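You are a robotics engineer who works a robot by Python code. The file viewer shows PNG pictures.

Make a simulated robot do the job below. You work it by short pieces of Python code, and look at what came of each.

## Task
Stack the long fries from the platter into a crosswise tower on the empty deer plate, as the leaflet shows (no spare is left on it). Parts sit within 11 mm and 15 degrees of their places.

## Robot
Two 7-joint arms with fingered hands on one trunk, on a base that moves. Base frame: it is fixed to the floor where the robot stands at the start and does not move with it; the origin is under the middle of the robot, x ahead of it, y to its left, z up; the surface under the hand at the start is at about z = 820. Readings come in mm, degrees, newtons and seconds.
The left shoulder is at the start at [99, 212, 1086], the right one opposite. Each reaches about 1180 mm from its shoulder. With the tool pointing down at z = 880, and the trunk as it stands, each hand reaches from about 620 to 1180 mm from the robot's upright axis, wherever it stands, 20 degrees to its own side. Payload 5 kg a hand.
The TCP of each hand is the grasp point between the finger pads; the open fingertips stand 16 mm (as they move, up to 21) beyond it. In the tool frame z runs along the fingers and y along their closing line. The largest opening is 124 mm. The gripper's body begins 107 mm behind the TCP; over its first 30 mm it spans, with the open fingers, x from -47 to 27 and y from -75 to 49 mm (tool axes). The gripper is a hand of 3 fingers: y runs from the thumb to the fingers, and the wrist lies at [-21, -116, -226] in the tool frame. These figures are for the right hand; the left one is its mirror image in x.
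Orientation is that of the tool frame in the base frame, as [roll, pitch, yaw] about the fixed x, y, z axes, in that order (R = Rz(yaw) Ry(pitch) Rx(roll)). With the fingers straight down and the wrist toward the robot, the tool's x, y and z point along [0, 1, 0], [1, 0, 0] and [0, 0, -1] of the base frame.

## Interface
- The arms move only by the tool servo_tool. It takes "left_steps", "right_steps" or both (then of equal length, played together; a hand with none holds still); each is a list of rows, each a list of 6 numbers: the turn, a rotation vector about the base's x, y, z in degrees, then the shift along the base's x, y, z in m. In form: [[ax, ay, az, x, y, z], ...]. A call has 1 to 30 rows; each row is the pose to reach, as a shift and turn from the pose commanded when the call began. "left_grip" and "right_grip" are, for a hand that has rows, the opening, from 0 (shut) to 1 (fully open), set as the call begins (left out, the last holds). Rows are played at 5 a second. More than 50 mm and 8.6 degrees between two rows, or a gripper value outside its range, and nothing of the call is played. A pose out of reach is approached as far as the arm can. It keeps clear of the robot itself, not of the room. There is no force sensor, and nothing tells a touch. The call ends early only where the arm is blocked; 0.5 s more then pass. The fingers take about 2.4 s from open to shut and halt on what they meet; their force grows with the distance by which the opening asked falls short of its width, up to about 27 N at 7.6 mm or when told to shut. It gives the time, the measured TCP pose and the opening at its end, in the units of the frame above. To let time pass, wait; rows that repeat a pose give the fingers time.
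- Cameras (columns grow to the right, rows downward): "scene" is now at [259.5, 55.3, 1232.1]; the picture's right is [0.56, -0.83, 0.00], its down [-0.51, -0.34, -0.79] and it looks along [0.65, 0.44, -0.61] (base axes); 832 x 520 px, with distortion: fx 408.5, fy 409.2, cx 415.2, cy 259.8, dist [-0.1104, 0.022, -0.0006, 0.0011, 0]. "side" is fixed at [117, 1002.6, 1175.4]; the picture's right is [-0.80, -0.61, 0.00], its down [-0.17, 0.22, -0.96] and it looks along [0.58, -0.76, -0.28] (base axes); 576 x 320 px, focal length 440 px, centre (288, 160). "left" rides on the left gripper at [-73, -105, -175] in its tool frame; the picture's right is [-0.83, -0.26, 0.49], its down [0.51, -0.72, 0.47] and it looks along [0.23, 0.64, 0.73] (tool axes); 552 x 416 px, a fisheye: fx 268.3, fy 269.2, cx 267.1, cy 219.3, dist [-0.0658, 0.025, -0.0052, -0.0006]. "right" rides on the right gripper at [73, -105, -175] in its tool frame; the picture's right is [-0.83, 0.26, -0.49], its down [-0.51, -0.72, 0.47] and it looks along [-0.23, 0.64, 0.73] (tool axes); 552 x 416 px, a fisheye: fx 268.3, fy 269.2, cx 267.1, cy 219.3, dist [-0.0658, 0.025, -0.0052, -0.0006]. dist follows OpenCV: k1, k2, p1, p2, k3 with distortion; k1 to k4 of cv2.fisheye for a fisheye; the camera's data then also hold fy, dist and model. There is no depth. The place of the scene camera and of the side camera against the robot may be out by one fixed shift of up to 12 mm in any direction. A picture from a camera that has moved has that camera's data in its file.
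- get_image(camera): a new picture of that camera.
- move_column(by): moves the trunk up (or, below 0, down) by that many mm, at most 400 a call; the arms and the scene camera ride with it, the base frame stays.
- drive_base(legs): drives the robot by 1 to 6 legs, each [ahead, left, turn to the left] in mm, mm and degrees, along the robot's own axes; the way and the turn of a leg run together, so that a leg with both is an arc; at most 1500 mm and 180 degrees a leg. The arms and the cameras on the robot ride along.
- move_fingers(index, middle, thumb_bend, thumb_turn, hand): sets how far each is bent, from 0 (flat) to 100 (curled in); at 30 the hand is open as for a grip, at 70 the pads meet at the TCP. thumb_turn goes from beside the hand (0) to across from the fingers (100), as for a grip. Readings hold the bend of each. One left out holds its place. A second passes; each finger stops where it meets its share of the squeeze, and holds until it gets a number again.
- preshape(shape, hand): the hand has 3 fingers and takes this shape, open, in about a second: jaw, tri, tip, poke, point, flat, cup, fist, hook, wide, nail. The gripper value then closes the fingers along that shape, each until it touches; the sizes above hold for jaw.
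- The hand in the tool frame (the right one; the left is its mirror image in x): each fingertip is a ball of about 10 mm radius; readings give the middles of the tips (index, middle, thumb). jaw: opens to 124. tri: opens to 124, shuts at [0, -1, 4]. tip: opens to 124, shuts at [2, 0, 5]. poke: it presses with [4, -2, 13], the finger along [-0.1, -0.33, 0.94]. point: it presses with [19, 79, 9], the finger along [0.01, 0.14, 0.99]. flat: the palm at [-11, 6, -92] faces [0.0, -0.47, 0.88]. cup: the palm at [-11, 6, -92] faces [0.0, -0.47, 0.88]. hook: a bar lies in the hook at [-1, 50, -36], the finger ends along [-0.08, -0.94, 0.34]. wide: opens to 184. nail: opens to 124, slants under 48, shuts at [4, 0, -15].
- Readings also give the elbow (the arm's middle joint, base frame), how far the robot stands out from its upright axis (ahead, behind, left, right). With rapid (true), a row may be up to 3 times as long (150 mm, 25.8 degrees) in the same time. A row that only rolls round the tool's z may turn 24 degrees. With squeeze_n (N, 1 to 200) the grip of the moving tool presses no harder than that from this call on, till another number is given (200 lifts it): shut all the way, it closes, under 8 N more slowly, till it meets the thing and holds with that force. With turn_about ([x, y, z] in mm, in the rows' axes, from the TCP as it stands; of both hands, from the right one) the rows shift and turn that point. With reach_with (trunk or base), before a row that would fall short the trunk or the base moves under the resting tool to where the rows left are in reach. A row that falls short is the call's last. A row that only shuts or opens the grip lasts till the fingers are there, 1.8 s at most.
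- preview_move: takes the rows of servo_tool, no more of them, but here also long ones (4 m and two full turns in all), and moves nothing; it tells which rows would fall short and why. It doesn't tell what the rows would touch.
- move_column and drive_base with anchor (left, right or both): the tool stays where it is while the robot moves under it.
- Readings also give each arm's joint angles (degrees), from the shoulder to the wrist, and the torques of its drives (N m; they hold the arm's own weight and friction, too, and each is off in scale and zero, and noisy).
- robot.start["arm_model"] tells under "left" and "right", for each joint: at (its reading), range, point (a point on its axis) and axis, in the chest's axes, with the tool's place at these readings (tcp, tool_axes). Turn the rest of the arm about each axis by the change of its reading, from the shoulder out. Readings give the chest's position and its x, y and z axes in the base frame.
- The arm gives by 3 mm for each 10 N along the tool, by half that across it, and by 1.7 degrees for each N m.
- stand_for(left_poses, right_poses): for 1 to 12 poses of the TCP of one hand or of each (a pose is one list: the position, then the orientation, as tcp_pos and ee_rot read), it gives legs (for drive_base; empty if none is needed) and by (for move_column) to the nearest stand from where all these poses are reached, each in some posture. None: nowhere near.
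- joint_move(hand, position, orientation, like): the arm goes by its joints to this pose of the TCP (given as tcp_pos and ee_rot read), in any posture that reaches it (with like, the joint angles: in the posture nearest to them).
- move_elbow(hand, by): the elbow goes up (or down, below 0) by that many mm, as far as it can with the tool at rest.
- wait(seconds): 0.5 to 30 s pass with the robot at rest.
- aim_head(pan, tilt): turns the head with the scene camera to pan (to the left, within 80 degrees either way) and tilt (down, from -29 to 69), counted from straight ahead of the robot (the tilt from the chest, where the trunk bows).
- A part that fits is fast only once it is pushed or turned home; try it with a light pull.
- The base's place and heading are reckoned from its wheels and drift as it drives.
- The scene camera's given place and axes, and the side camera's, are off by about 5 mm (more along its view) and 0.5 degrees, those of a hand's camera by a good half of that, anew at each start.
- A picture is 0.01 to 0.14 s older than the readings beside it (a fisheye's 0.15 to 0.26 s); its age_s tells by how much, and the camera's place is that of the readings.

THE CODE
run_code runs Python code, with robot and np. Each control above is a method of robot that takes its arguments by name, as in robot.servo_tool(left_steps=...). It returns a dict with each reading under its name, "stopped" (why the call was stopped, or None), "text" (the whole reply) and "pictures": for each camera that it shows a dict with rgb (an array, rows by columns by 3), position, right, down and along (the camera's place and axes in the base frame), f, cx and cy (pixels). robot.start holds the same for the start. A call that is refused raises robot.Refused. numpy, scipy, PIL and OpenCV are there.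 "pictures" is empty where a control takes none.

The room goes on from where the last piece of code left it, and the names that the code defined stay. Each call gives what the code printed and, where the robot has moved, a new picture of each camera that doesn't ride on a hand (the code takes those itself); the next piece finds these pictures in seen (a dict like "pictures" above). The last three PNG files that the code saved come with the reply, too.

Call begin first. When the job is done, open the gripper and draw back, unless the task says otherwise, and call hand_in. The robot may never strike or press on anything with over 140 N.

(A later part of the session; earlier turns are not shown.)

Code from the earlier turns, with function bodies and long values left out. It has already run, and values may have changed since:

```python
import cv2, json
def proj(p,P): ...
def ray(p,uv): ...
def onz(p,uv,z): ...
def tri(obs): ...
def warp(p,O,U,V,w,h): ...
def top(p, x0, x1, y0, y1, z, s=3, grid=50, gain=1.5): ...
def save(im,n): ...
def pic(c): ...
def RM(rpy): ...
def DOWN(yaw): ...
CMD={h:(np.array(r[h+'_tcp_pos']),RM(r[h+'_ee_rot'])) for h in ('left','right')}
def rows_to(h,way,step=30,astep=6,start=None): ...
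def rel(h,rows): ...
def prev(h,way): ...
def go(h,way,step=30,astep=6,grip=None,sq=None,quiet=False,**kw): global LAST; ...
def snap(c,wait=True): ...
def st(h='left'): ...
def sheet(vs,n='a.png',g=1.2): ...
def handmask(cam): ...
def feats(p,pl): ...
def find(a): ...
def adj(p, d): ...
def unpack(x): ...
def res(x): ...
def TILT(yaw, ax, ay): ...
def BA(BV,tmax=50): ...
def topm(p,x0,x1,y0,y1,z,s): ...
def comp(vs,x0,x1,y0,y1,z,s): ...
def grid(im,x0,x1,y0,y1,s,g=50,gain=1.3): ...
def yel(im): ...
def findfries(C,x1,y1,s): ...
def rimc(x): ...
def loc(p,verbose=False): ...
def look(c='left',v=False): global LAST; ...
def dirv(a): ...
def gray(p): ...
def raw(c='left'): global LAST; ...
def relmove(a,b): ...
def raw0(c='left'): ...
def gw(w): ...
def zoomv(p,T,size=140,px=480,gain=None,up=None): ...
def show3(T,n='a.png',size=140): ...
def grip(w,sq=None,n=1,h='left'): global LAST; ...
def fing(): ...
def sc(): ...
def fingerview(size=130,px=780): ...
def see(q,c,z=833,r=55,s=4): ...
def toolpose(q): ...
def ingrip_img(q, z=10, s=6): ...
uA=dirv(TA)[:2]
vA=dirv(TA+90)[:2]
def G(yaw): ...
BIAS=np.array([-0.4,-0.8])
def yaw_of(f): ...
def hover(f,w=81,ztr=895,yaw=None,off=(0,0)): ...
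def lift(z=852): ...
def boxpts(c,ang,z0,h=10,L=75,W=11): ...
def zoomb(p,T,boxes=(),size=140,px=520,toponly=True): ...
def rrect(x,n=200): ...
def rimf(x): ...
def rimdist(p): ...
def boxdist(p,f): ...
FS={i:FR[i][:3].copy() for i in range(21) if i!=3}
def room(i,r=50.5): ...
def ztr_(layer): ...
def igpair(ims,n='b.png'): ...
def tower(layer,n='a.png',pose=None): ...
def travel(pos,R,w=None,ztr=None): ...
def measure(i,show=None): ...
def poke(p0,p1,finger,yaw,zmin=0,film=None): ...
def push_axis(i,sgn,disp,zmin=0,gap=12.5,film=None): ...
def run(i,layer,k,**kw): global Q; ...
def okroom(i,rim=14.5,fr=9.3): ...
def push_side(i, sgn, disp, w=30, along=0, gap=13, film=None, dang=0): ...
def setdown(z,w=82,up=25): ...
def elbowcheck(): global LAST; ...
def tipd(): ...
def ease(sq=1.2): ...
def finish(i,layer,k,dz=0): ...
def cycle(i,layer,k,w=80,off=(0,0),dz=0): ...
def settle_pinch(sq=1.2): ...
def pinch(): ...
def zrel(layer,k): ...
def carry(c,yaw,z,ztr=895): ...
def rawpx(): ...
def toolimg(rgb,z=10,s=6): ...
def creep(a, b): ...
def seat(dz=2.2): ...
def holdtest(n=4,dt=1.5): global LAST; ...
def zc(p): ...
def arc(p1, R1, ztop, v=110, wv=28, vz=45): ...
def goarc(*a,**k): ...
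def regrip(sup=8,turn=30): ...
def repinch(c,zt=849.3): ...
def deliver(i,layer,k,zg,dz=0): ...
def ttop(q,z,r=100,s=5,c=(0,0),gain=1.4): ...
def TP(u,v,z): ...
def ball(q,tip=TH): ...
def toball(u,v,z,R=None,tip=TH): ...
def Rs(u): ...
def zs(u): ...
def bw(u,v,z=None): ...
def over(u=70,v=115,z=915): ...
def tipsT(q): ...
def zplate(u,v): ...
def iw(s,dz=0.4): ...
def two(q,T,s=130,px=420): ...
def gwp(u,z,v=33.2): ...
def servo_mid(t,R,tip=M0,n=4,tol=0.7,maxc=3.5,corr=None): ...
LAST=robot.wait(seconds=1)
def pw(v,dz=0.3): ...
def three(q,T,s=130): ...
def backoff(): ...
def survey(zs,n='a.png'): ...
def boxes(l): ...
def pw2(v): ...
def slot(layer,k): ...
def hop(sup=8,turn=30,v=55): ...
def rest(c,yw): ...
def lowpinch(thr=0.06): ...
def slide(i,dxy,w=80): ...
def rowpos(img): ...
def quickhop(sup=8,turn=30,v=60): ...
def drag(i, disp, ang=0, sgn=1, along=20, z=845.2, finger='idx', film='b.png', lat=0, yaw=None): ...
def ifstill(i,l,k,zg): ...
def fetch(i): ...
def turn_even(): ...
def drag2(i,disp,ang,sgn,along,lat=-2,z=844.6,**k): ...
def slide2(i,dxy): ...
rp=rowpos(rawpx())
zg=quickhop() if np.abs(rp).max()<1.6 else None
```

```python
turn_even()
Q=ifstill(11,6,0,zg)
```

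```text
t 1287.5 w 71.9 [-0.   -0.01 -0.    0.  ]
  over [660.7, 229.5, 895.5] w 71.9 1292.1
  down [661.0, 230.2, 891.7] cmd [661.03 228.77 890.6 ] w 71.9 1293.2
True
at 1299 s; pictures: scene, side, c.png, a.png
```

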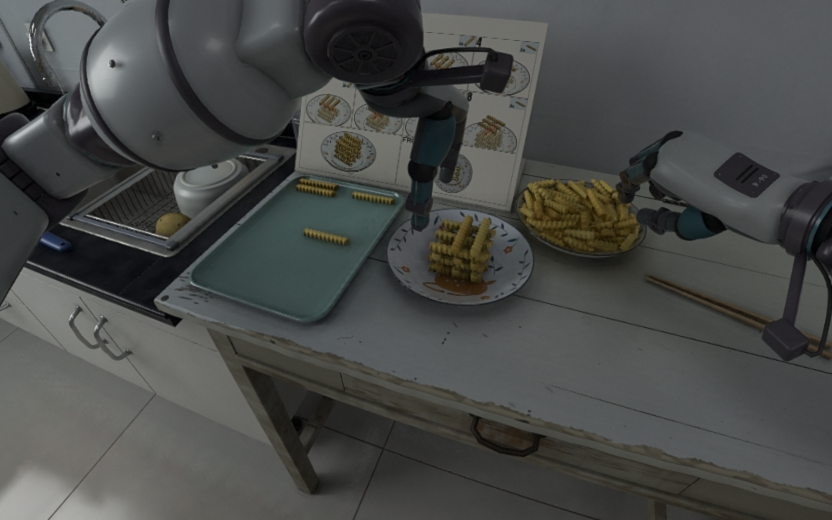

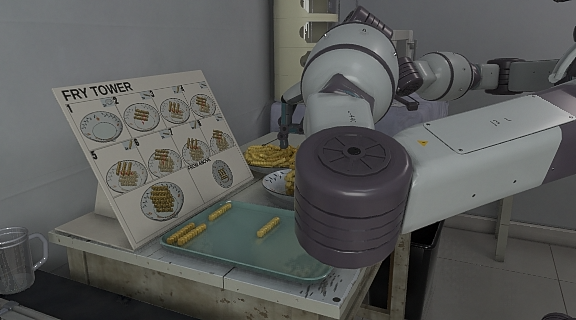

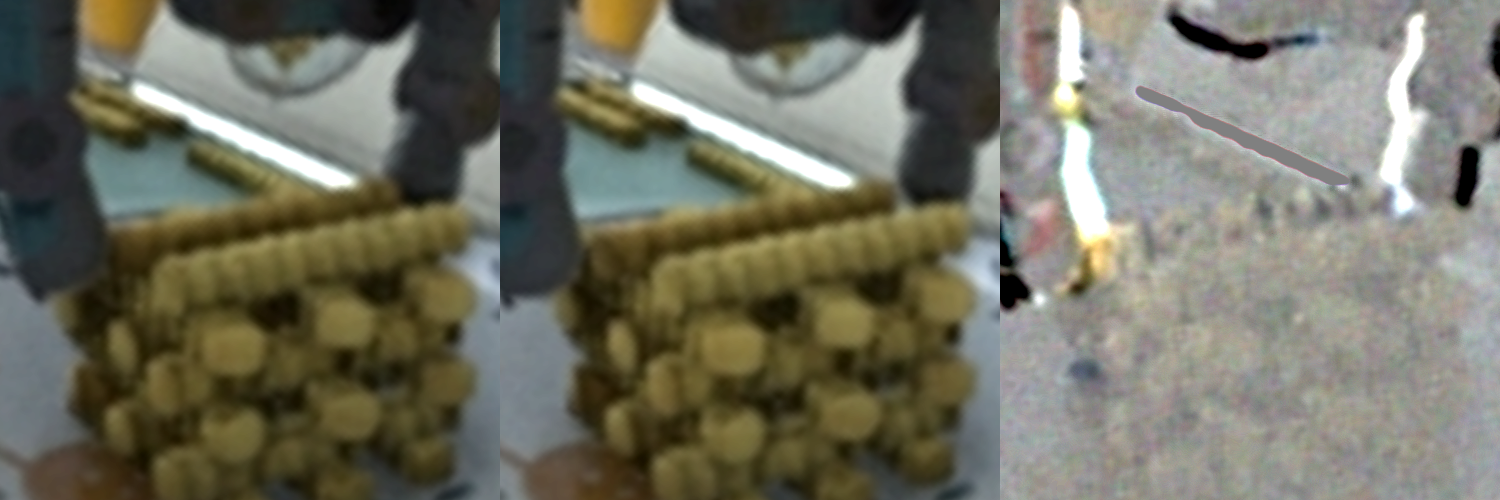

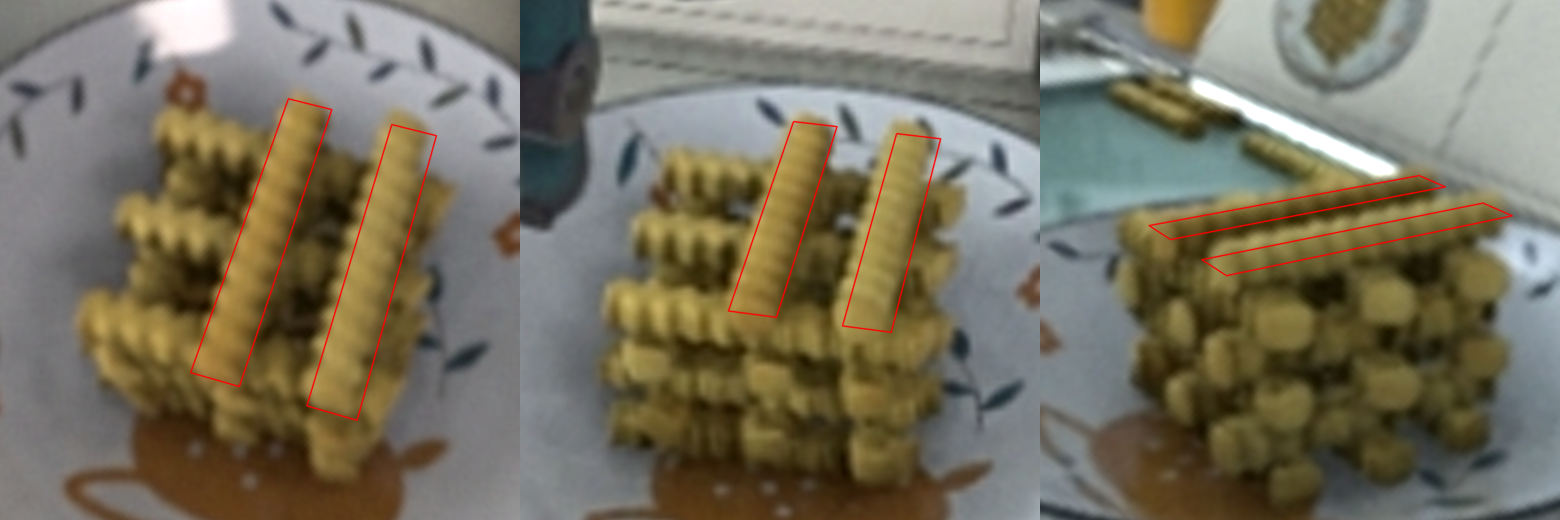

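```python
qs=seen['scene']
def pix2z(q,px,z):
    K=np.array([[q['f'],0,q['cx']],[0,q.get('fy',q['f']),q['cy']],[0,0,1]])
    x=cv2.undistortPoints(np.array([[px]],float),K,np.array(q['dist']))[0,0]
    r=np.array(q['right'])*x[0]+np.array(q['down'])*x[1]+np.array(q['along']);P=np.array(q['position'])
    return P+r*(z-P[2])/r[2],r
for px in [(296,173),(400,192),(512,210)]:
    P,_=pix2z(qs,px,821);print(px,P,'u',P[:2]@uA,'v',P[:2]@vA)
for i in (10,19,20): print(i,FS[i][:2]@uA,FS[i][:2]@vA)
q=measure(19,'a.png')
for i in (10,20): print(i,see(q,FS[i]),FS[i])
```

```text
(296, 173) [732.37 623.34 821.  ] u 851.4936225468365 v 447.07741145272104
(400, 192) [781.66 409.31 821.  ] u 852.5172512490623 v 227.454406452321
(512, 210) [837.11 214.63 821.  ] u 863.8154904380348 v 25.344127052632285
10 805.12712717595 263.101604691967
19 793.9398293508483 371.60797232371124
20 814.6594934495828 377.0266468232146
  seen 19 [693.13 537.33 103.27  76.56  11.23] was [692.82 537.06 102.73] n 48
   ['idx rim 41 fry 21.2(10)', 'thb rim 8 fry 15.7(20)']
10 [727.77 435.66 105.28  79.6   11.35] [727.59 433.67 104.88]
20 [711.59 546.18 107.65  75.86   9.52] [711.84 546.9  105.56]
at 1304 s; pictures: scene, side, a.png
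```

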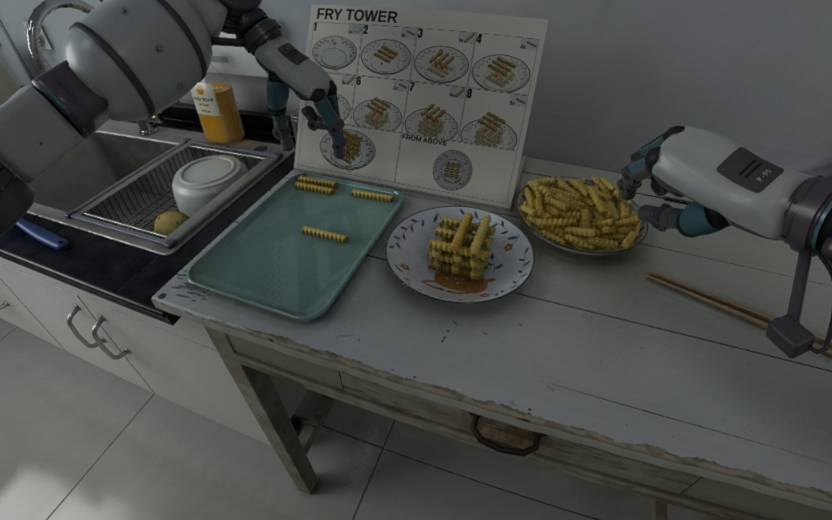

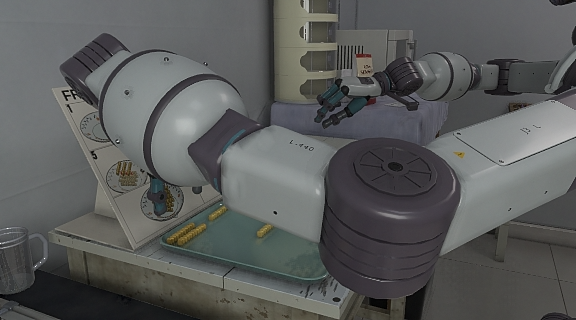

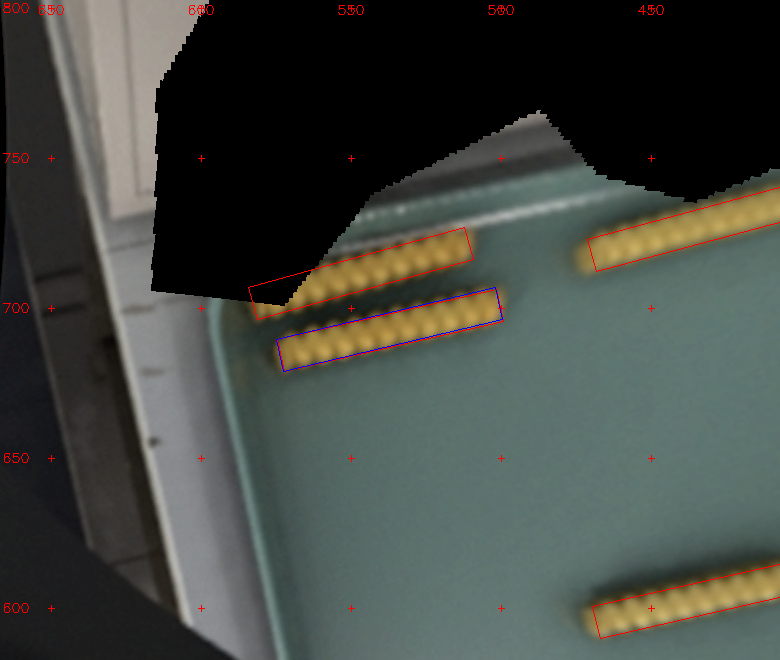

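```python
q=drag2(19,48,-30,1,0,lat=-0.8)
```

```text
drag err [0.62 1.85 1.17] [ 0.12  1.25 -0.03] [ 1.14  1.22 -0.13]
Traceback (most recent call last):
  File "code122", line 1, in <module>
    q=drag2(19,48,-30,1,0,lat=-0.8)
  File "code118", line 4, in drag2
    drag(i,disp,ang=ang,sgn=sgn,along=along,lat=lat,z=z,**k)
    ~~~~^^^^^^^^^^^^^^^^^^^^^^^^^^^^^^^^^^^^^^^^^^^^^^^^^^^^
  File "code103", line 16, in drag
    g=see(look('left'),np.r_[f[:2]+m*disp/2,f[2]],r=65);print('  was',f,'now',g)
  File "code25", line 6, in see
    return F[np.argmin(np.hypot(F[:,0]-c[0],F[:,1]-c[1]))]
                                ~^^^^^
IndexError: too many indices for array: array is 1-dimensional, but 2 were indexed
at 1316 s; pictures: scene, side, b.png
```

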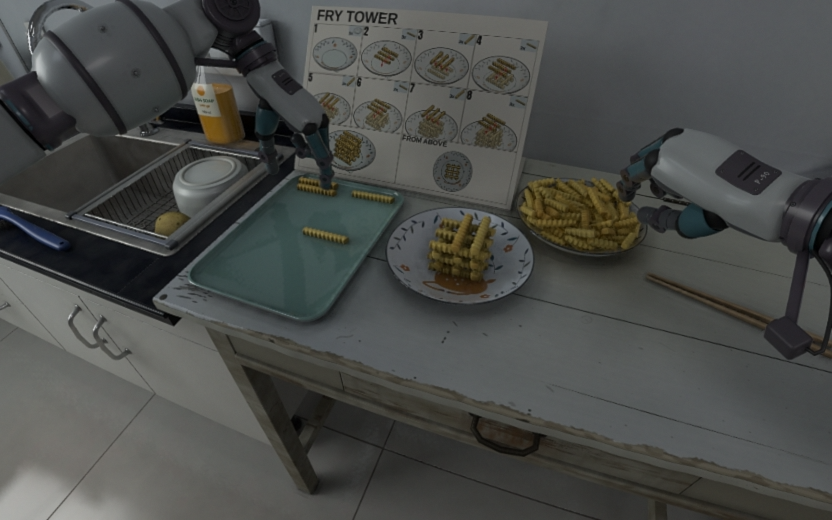

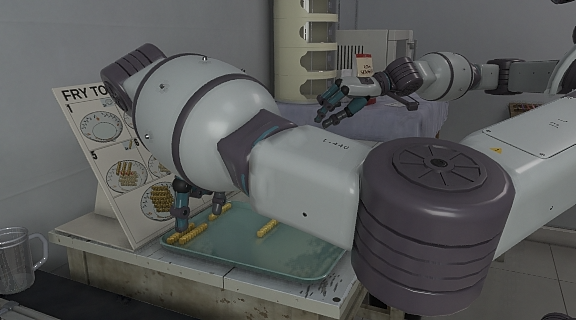

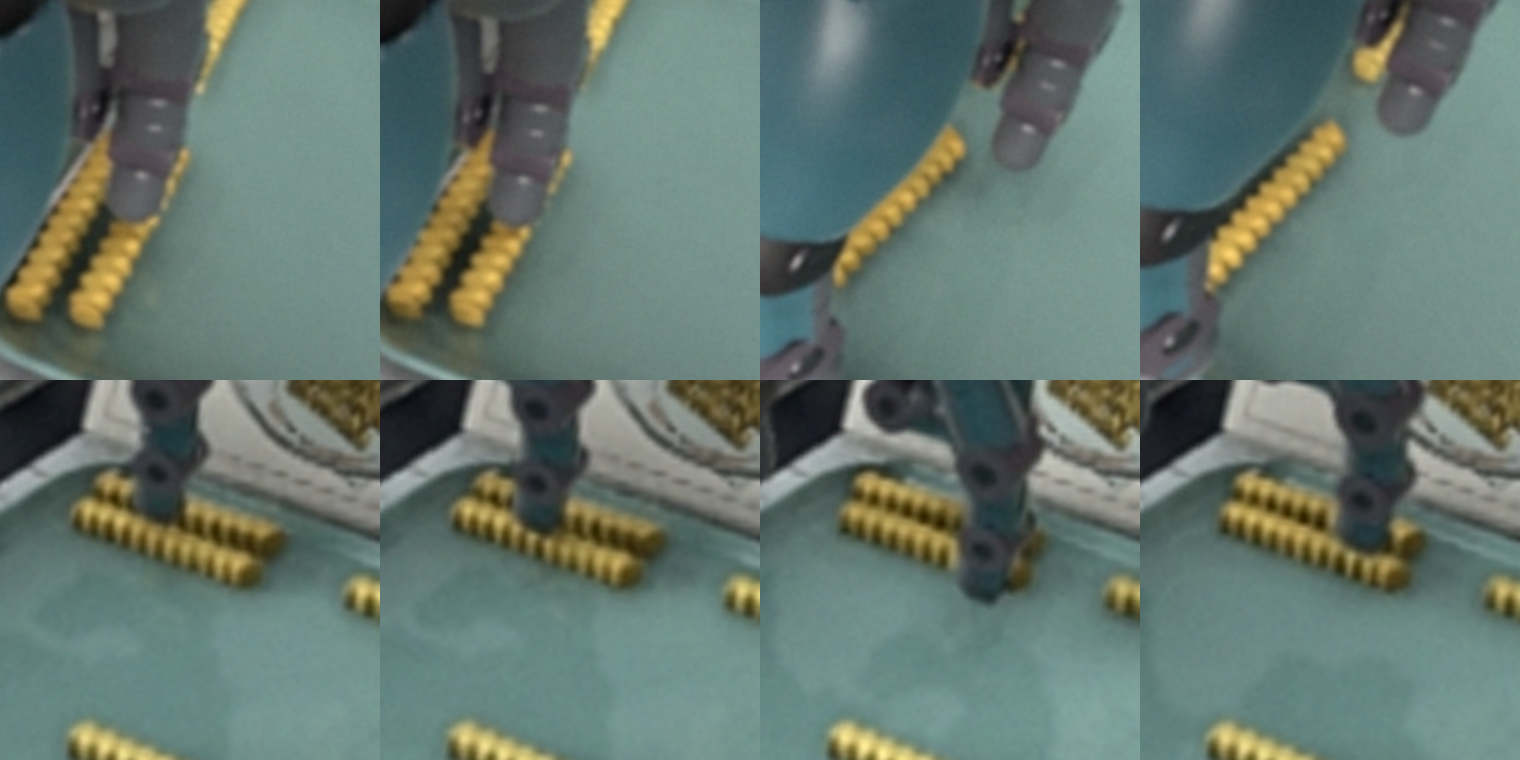

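```python
_see=see
def see(q,c,z=833,r=55,s=4):
    try: return _see(q,c,z,r,s)
    except IndexError: return np.r_[c[0],c[1],c[2],0,0]
q=measure(19)
q=drag2(19,44,-25,1,-5,lat=0,z=843.4)
```

```text
seen 19 [693.3  534.02 103.28  77.08  11.18] was [693.13 537.33 103.27] n 47
   ['idx rim 41 fry 18.1(10)', 'thb rim 11 fry 14.9(20)']
  drag err [0.52 0.92 1.07] [0.02 1.12 2.37] [-0.33  1.3  -0.83]
  was [693.3  534.02 103.28] now [691.17 531.02 108.82  50.32   6.09]
  now [694.42 532.39 104.23  76.08  10.97]
  seen 19 [694.18 532.38 104.43  77.02  11.19] was [694.42 532.39 104.23] n 48
   ['idx rim 40 fry 16.1(10)', 'thb rim 13 fry 14.9(20)']
at 1332 s; pictures: scene, side, b.png, a.png
```

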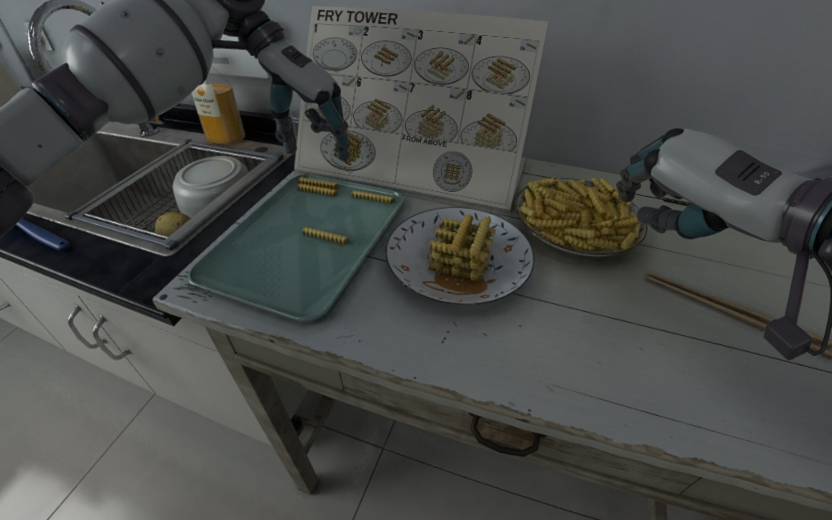

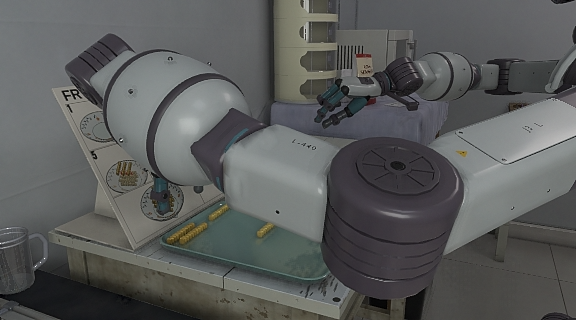

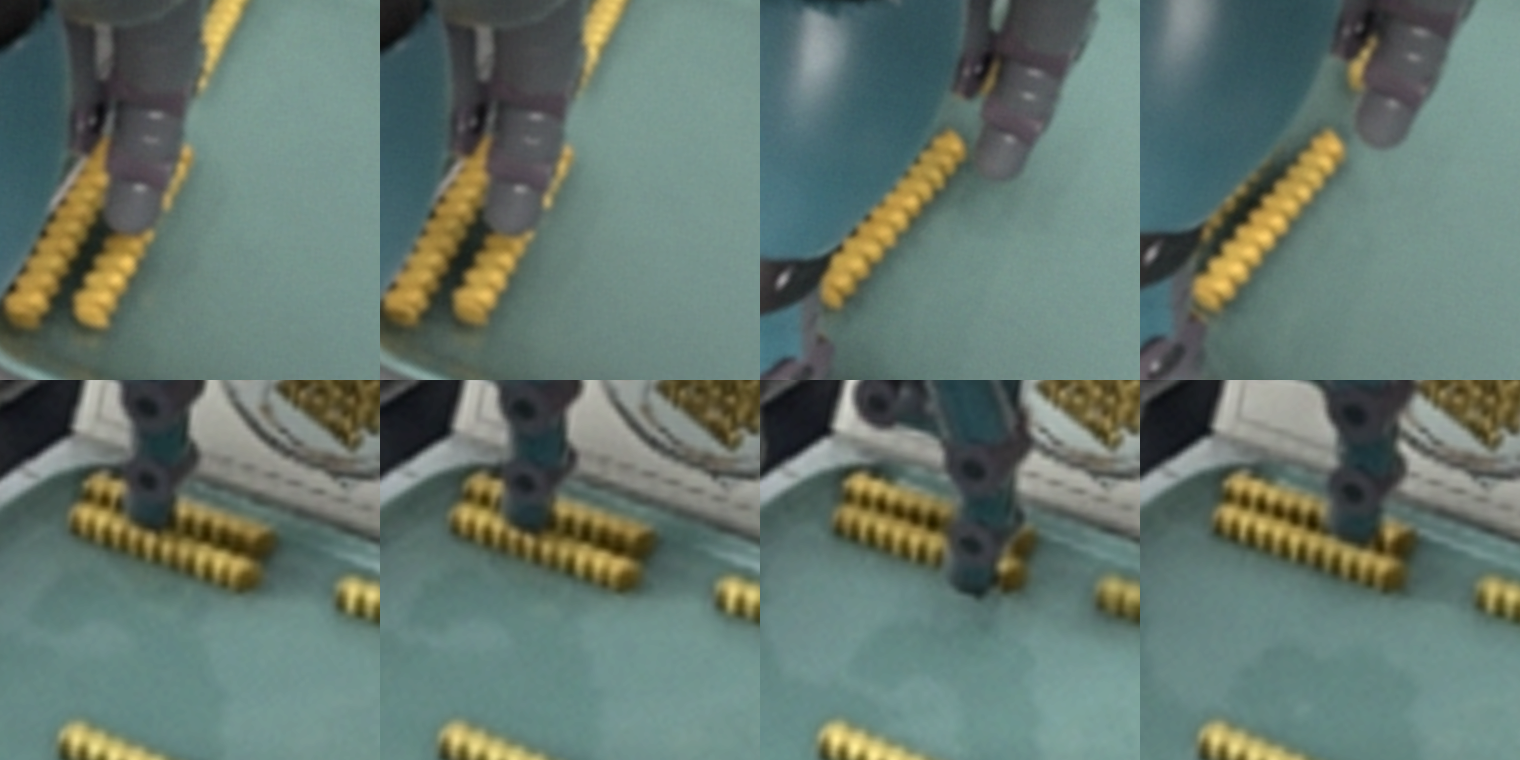

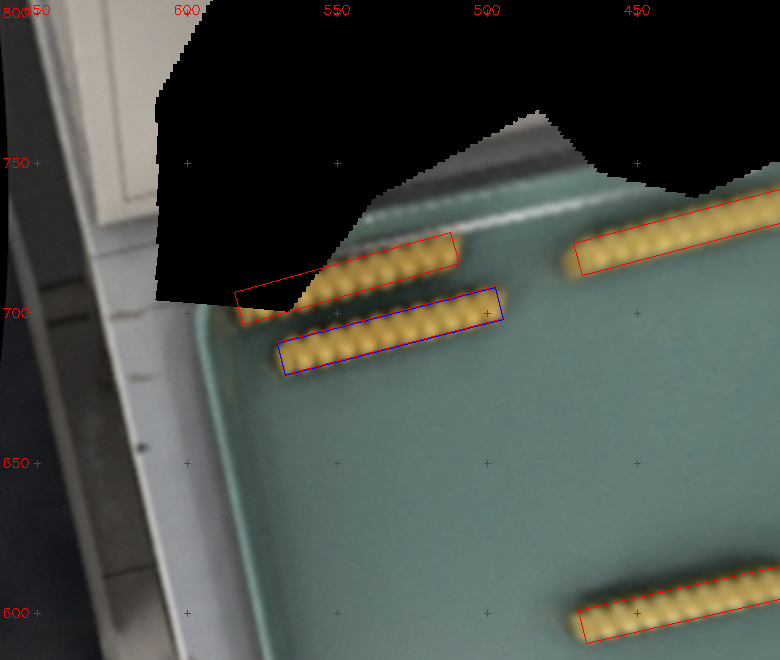

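```python
f=FS[19];yw=yaw_of(f);n=dirv(yw)[:2];d=dirv(yw-90)[:2]
hover(f,w=80,off=d*1.5)
c=f[:2]+BIAS+d*1.5
go('left',[((*c,847),None,4),((*c,843.2),None,1.3)],quiet=True);print(LAST['left_tcp_pos'],CMD['left'][0]);i0=rawpx()
grip(60,1.2,n=7);print(tipd(),LAST['left_gripper_width']);i2=rawpx()
save(np.vstack([np.clip(toolimg(x)[0:260]*1.5,0,255).astype(np.uint8) for x in (i0,i2)]),'a.png')
```

```text
[696.1, 530.5, 844.0] [694.15 530.13 843.2 ]
88.8 68.3
at 1336 s; pictures: scene, side, a.png
```

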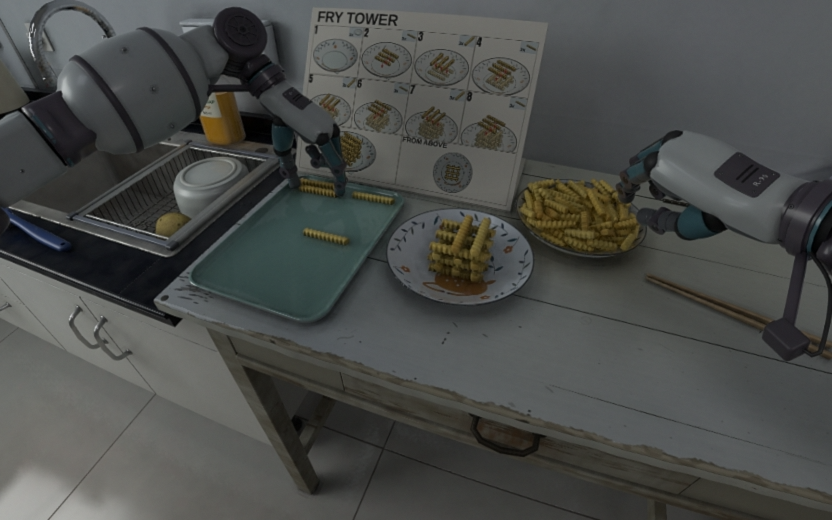

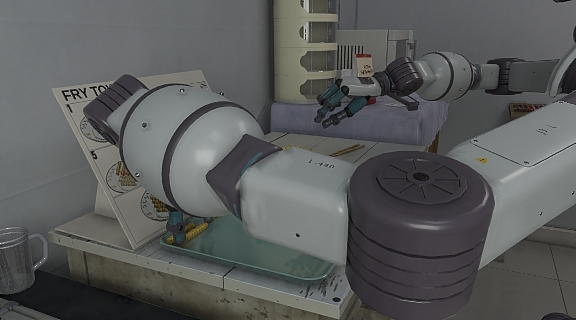

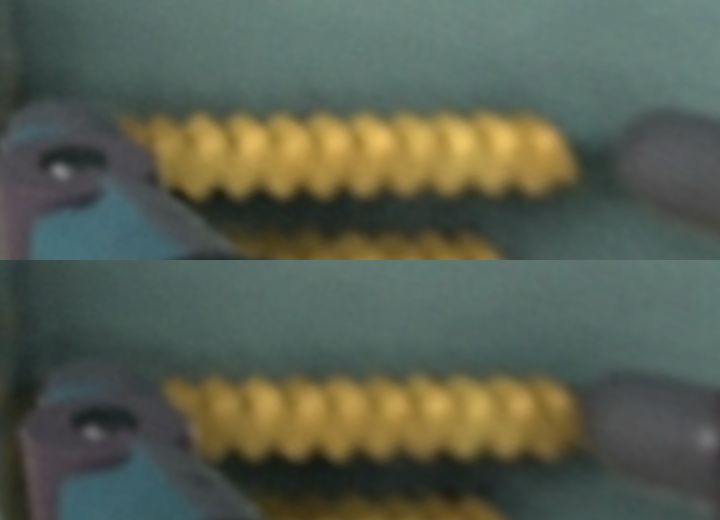

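```python
p=CMD['left'][0].copy();dx=-n*48+d*40;t=p[:2]+dx
go('left',[((*(p[:2]-n*4+d*6),843.0),None,2),((*t,842.4),None,4)],quiet=True);print(tipd(),LAST['left_gripper_width'])
grip(80,n=4);go('left',[((*t,848),None,3),((*t,868),None,10)],quiet=True)
FS[19]=np.r_[FS[19][:2]+dx+d*2,FS[19][2]]
q=measure(19,'a.png')
```

```text
88.8 68.1
  seen 19 [660.07 480.67 104.56  76.93  10.92] was [658.16 479.75 104.43] n 62
   ['idx rim 68 fry 48.0(10)', 'thb rim 57 fry 61.3(20)']
at 1345 s; pictures: scene, side, a.png
```

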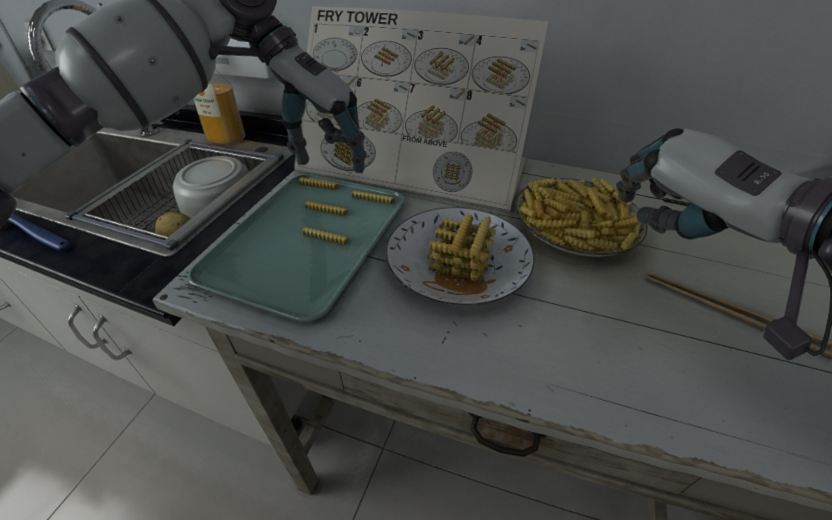

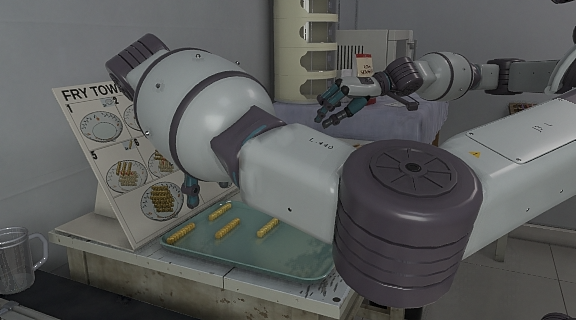

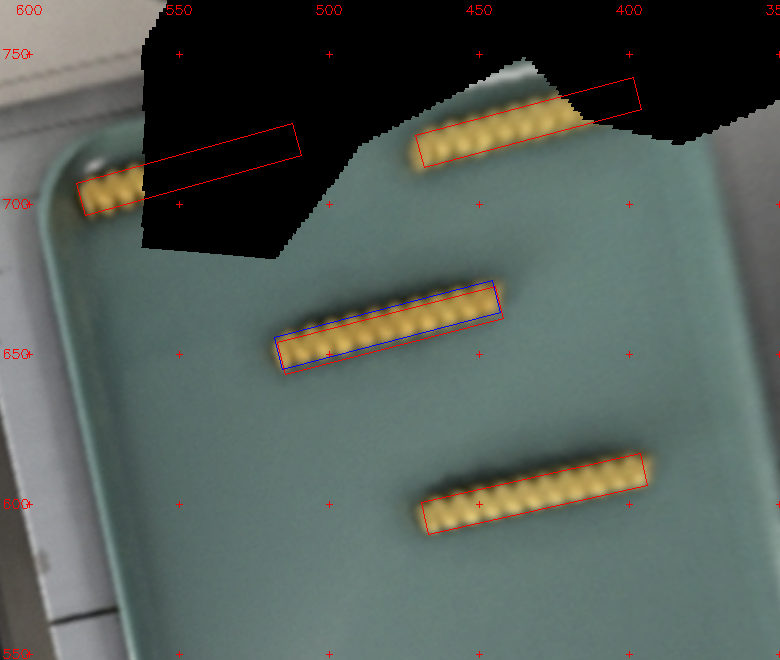

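```python
zg=fetch(19);print(zg)
```

```text
seat z 841.0 -> 840.7 w 71.2 -> 71.1 tips 93.6
  top [604.5, 430.7, 854.5] w 71.1 71.1 tips 93.6
  rest z [604.0, 431.7, 851.5]
   t 1365.9 w 71.6 [-0.11 -0.03  0.01 -0.01]
  regrip z 849.4 tips 91.9 w 71.6 lift shift [-0.14 -0.35 -0.33 -0.31]
849.4
at 1366 s; pictures: scene, side, a.png, b.png
```

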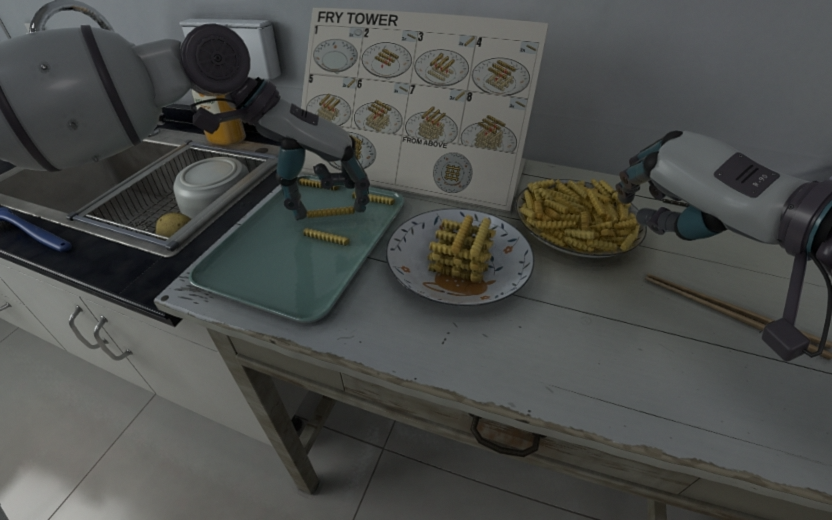

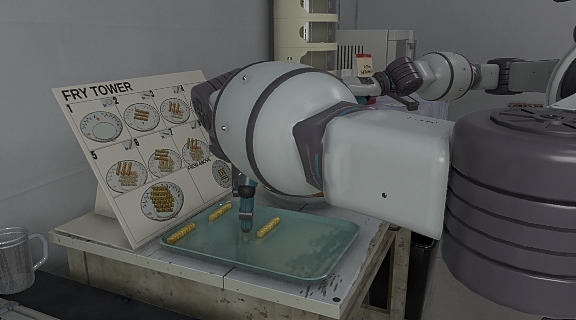

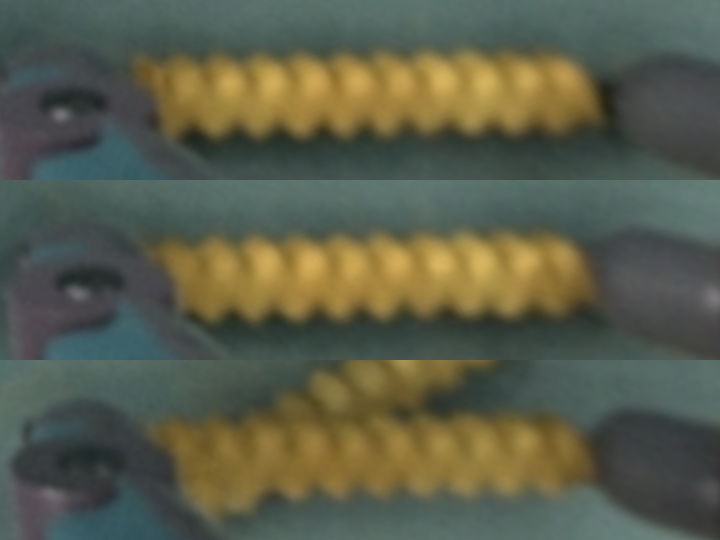

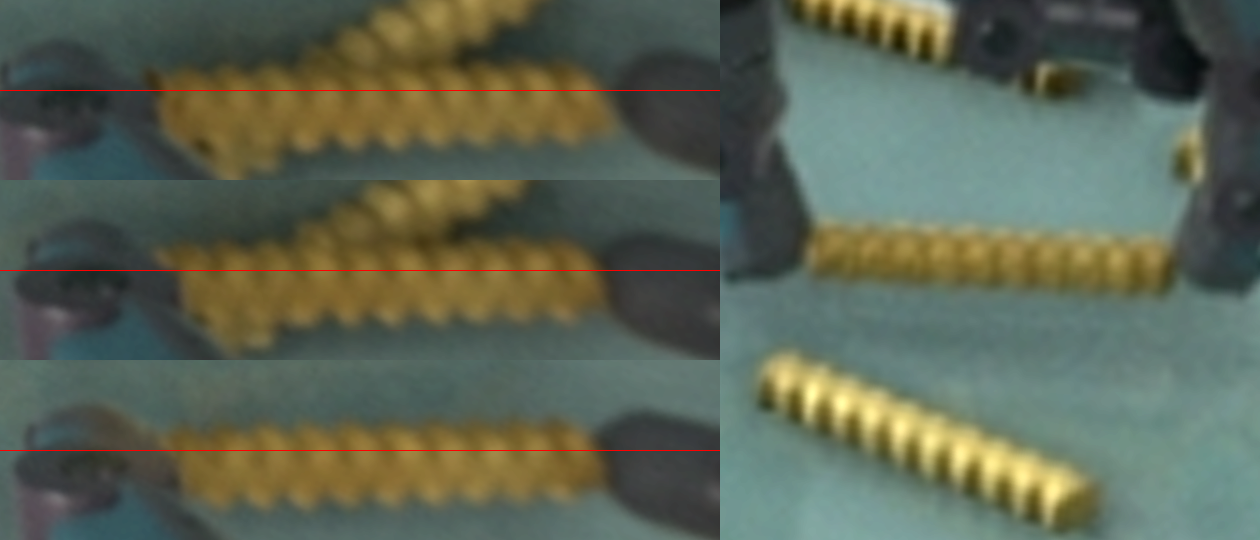

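```python
turn_even()
Q=ifstill(19,6,1,zg)
```

```text
t 1372.1 w 71.4 [-0.    0.01  0.01 -0.01]
  over [655.5, 254.3, 896.8] w 71.5 1376.4
  down [655.9, 254.8, 890.9] cmd [655.32 254.13 890.7 ] w 71.4 1377.5
True
at 1383 s; pictures: scene, side, c.png, a.png
```

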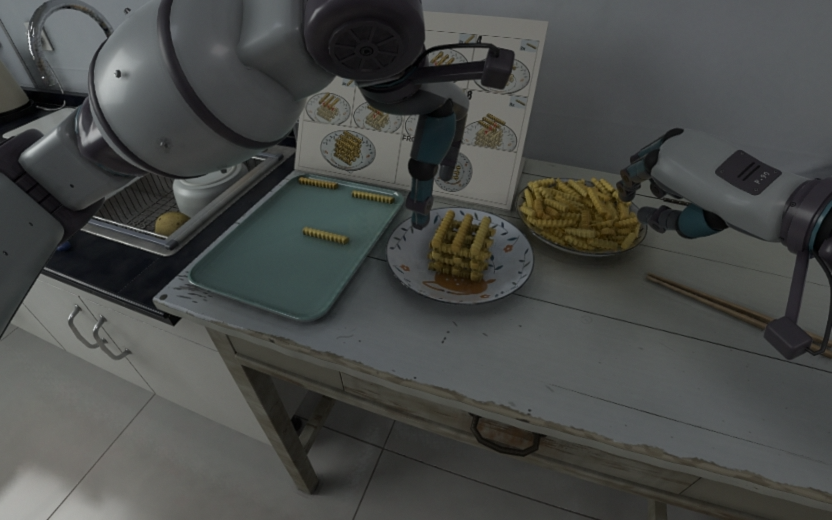

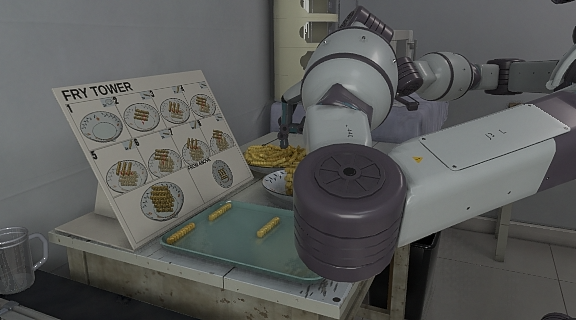

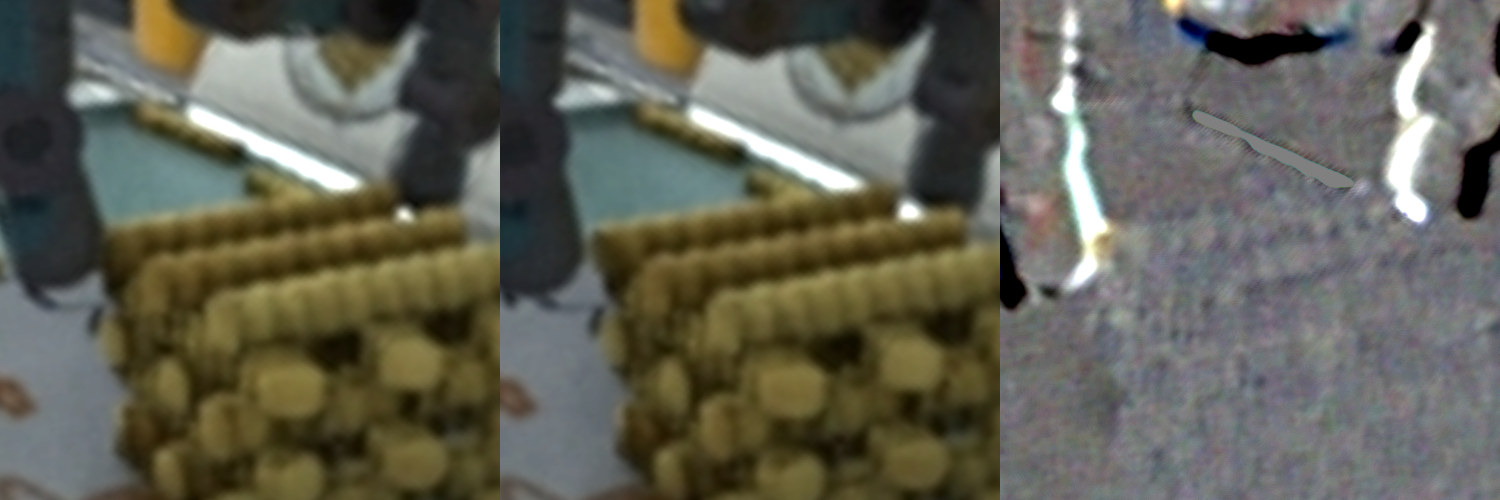

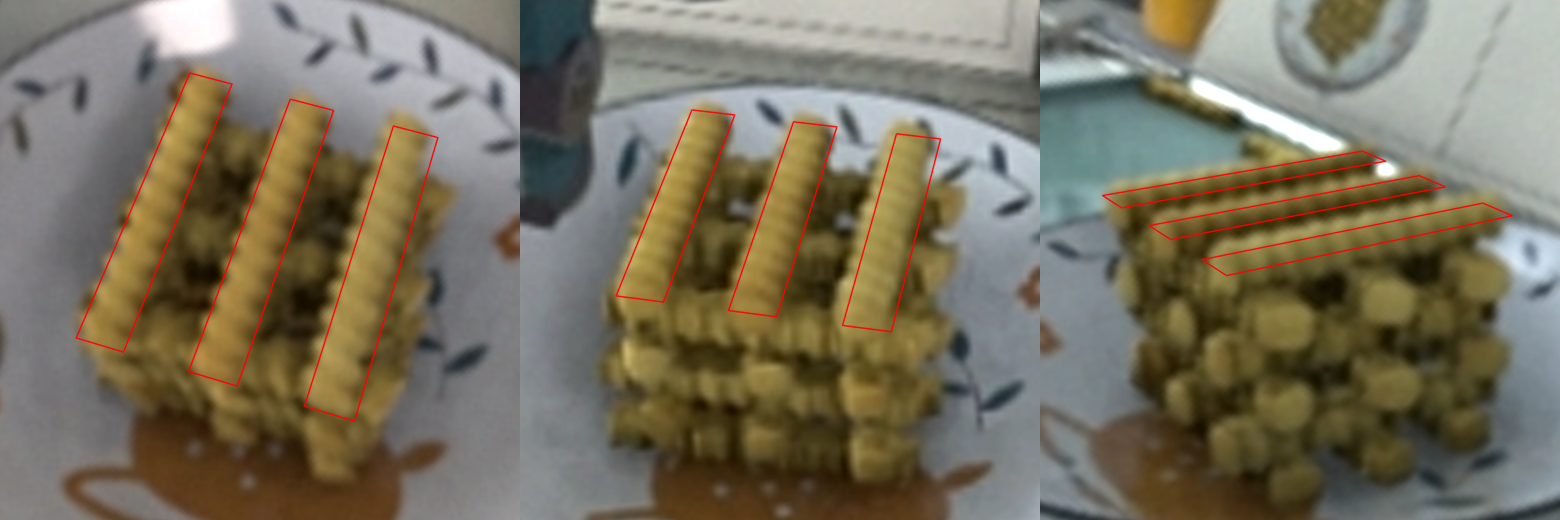

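```python
FS[10]=np.array([727.7,435.0,105.1])
try: q=measure(10,'c.png')
except RuntimeError as e: print(e)
q=drag2(10,34,-28,-1,5,lat=2.6,z=844.0)
```

```text
seen 10 [727.87 434.36 105.28  75.96  11.06] was [727.7 435.  105.1] n 77
   ['idx rim 7 fry 99.0(-1)', 'thb rim 32 fry 26.3(20)']
  drag err [ 0.45  1.01 -0.63] [-0.35 -0.09  1.77] [ 1.46  0.36 -0.33]
  was [727.87 434.36 105.28] now [716.22 446.73 105.28   0.     0.  ]
  now [727.79 434.67 105.15  76.84  11.11]
  seen 10 [727.7  434.37 105.38  76.42  10.97] was [727.79 434.67 105.15] n 72
   ['idx rim 8 fry 99.0(-1)', 'thb rim 33 fry 26.3(20)']
at 1401 s; pictures: scene, side, c.png, b.png, a.png
```

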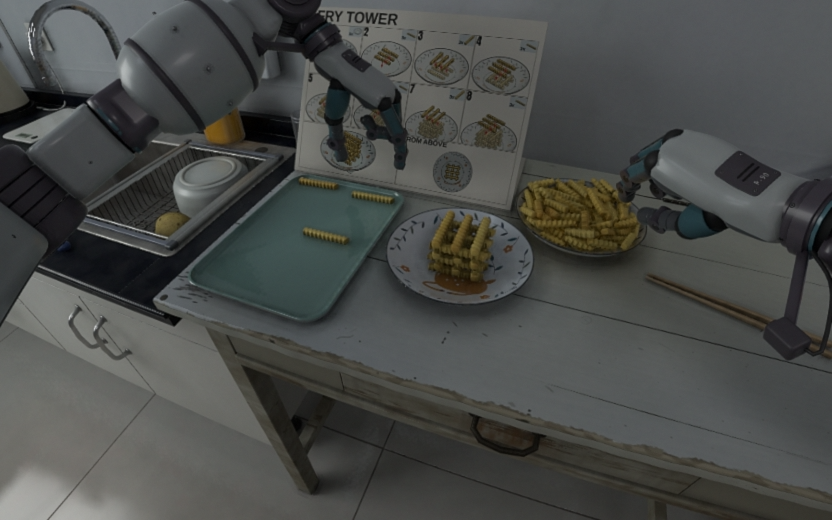

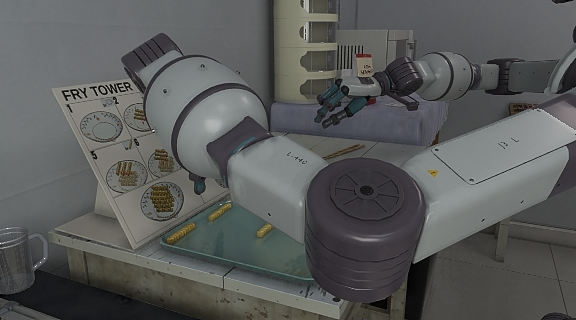

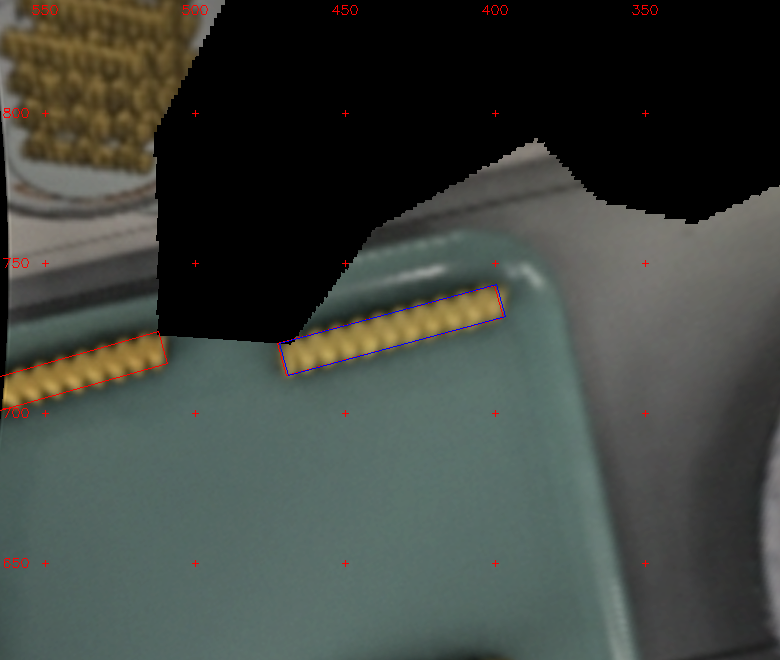

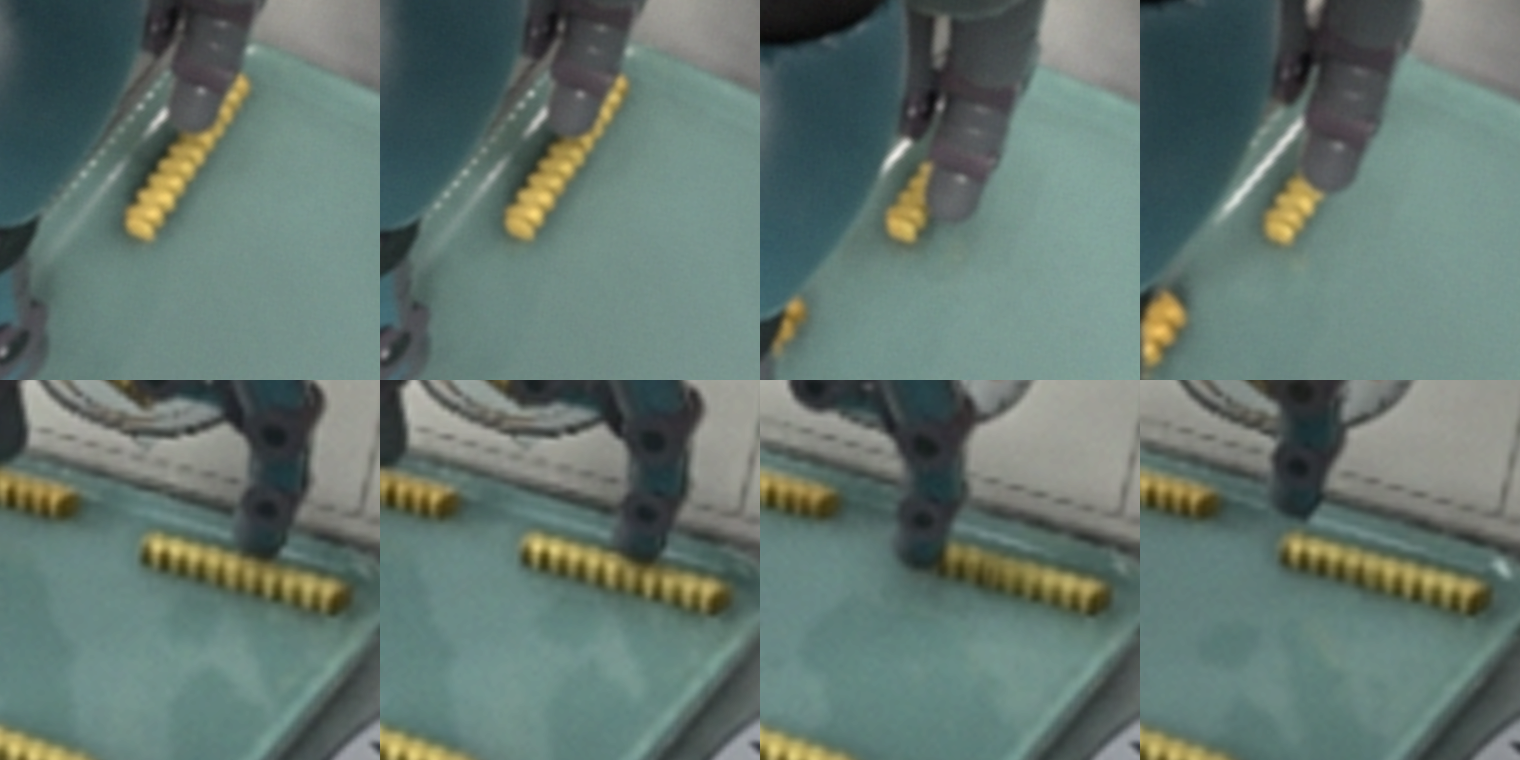

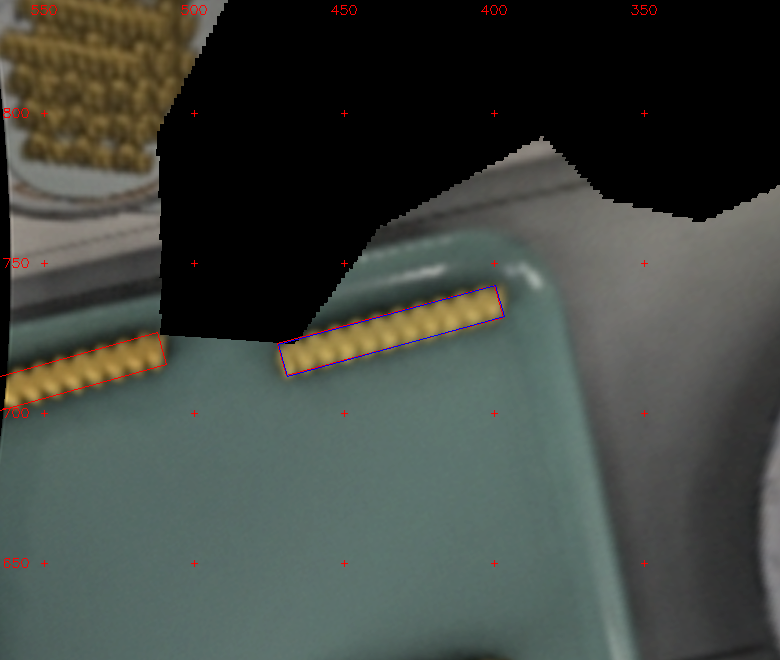

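```python
push_axis(10,-1,13,film='b.png')
q=measure(10,'a.png')
```

```text
poke err [ 1.37 -0.52  1.37] [-0.03  0.31 -1.33]
  seen 10 [724.66 447.21 105.39  76.36  11.02] was [724.25 446.91 105.38] n 77
   ['idx rim 20 fry 99.0(-1)', 'thb rim 33 fry 14.4(20)']
at 1412 s; pictures: scene, side, b.png, a.png
```

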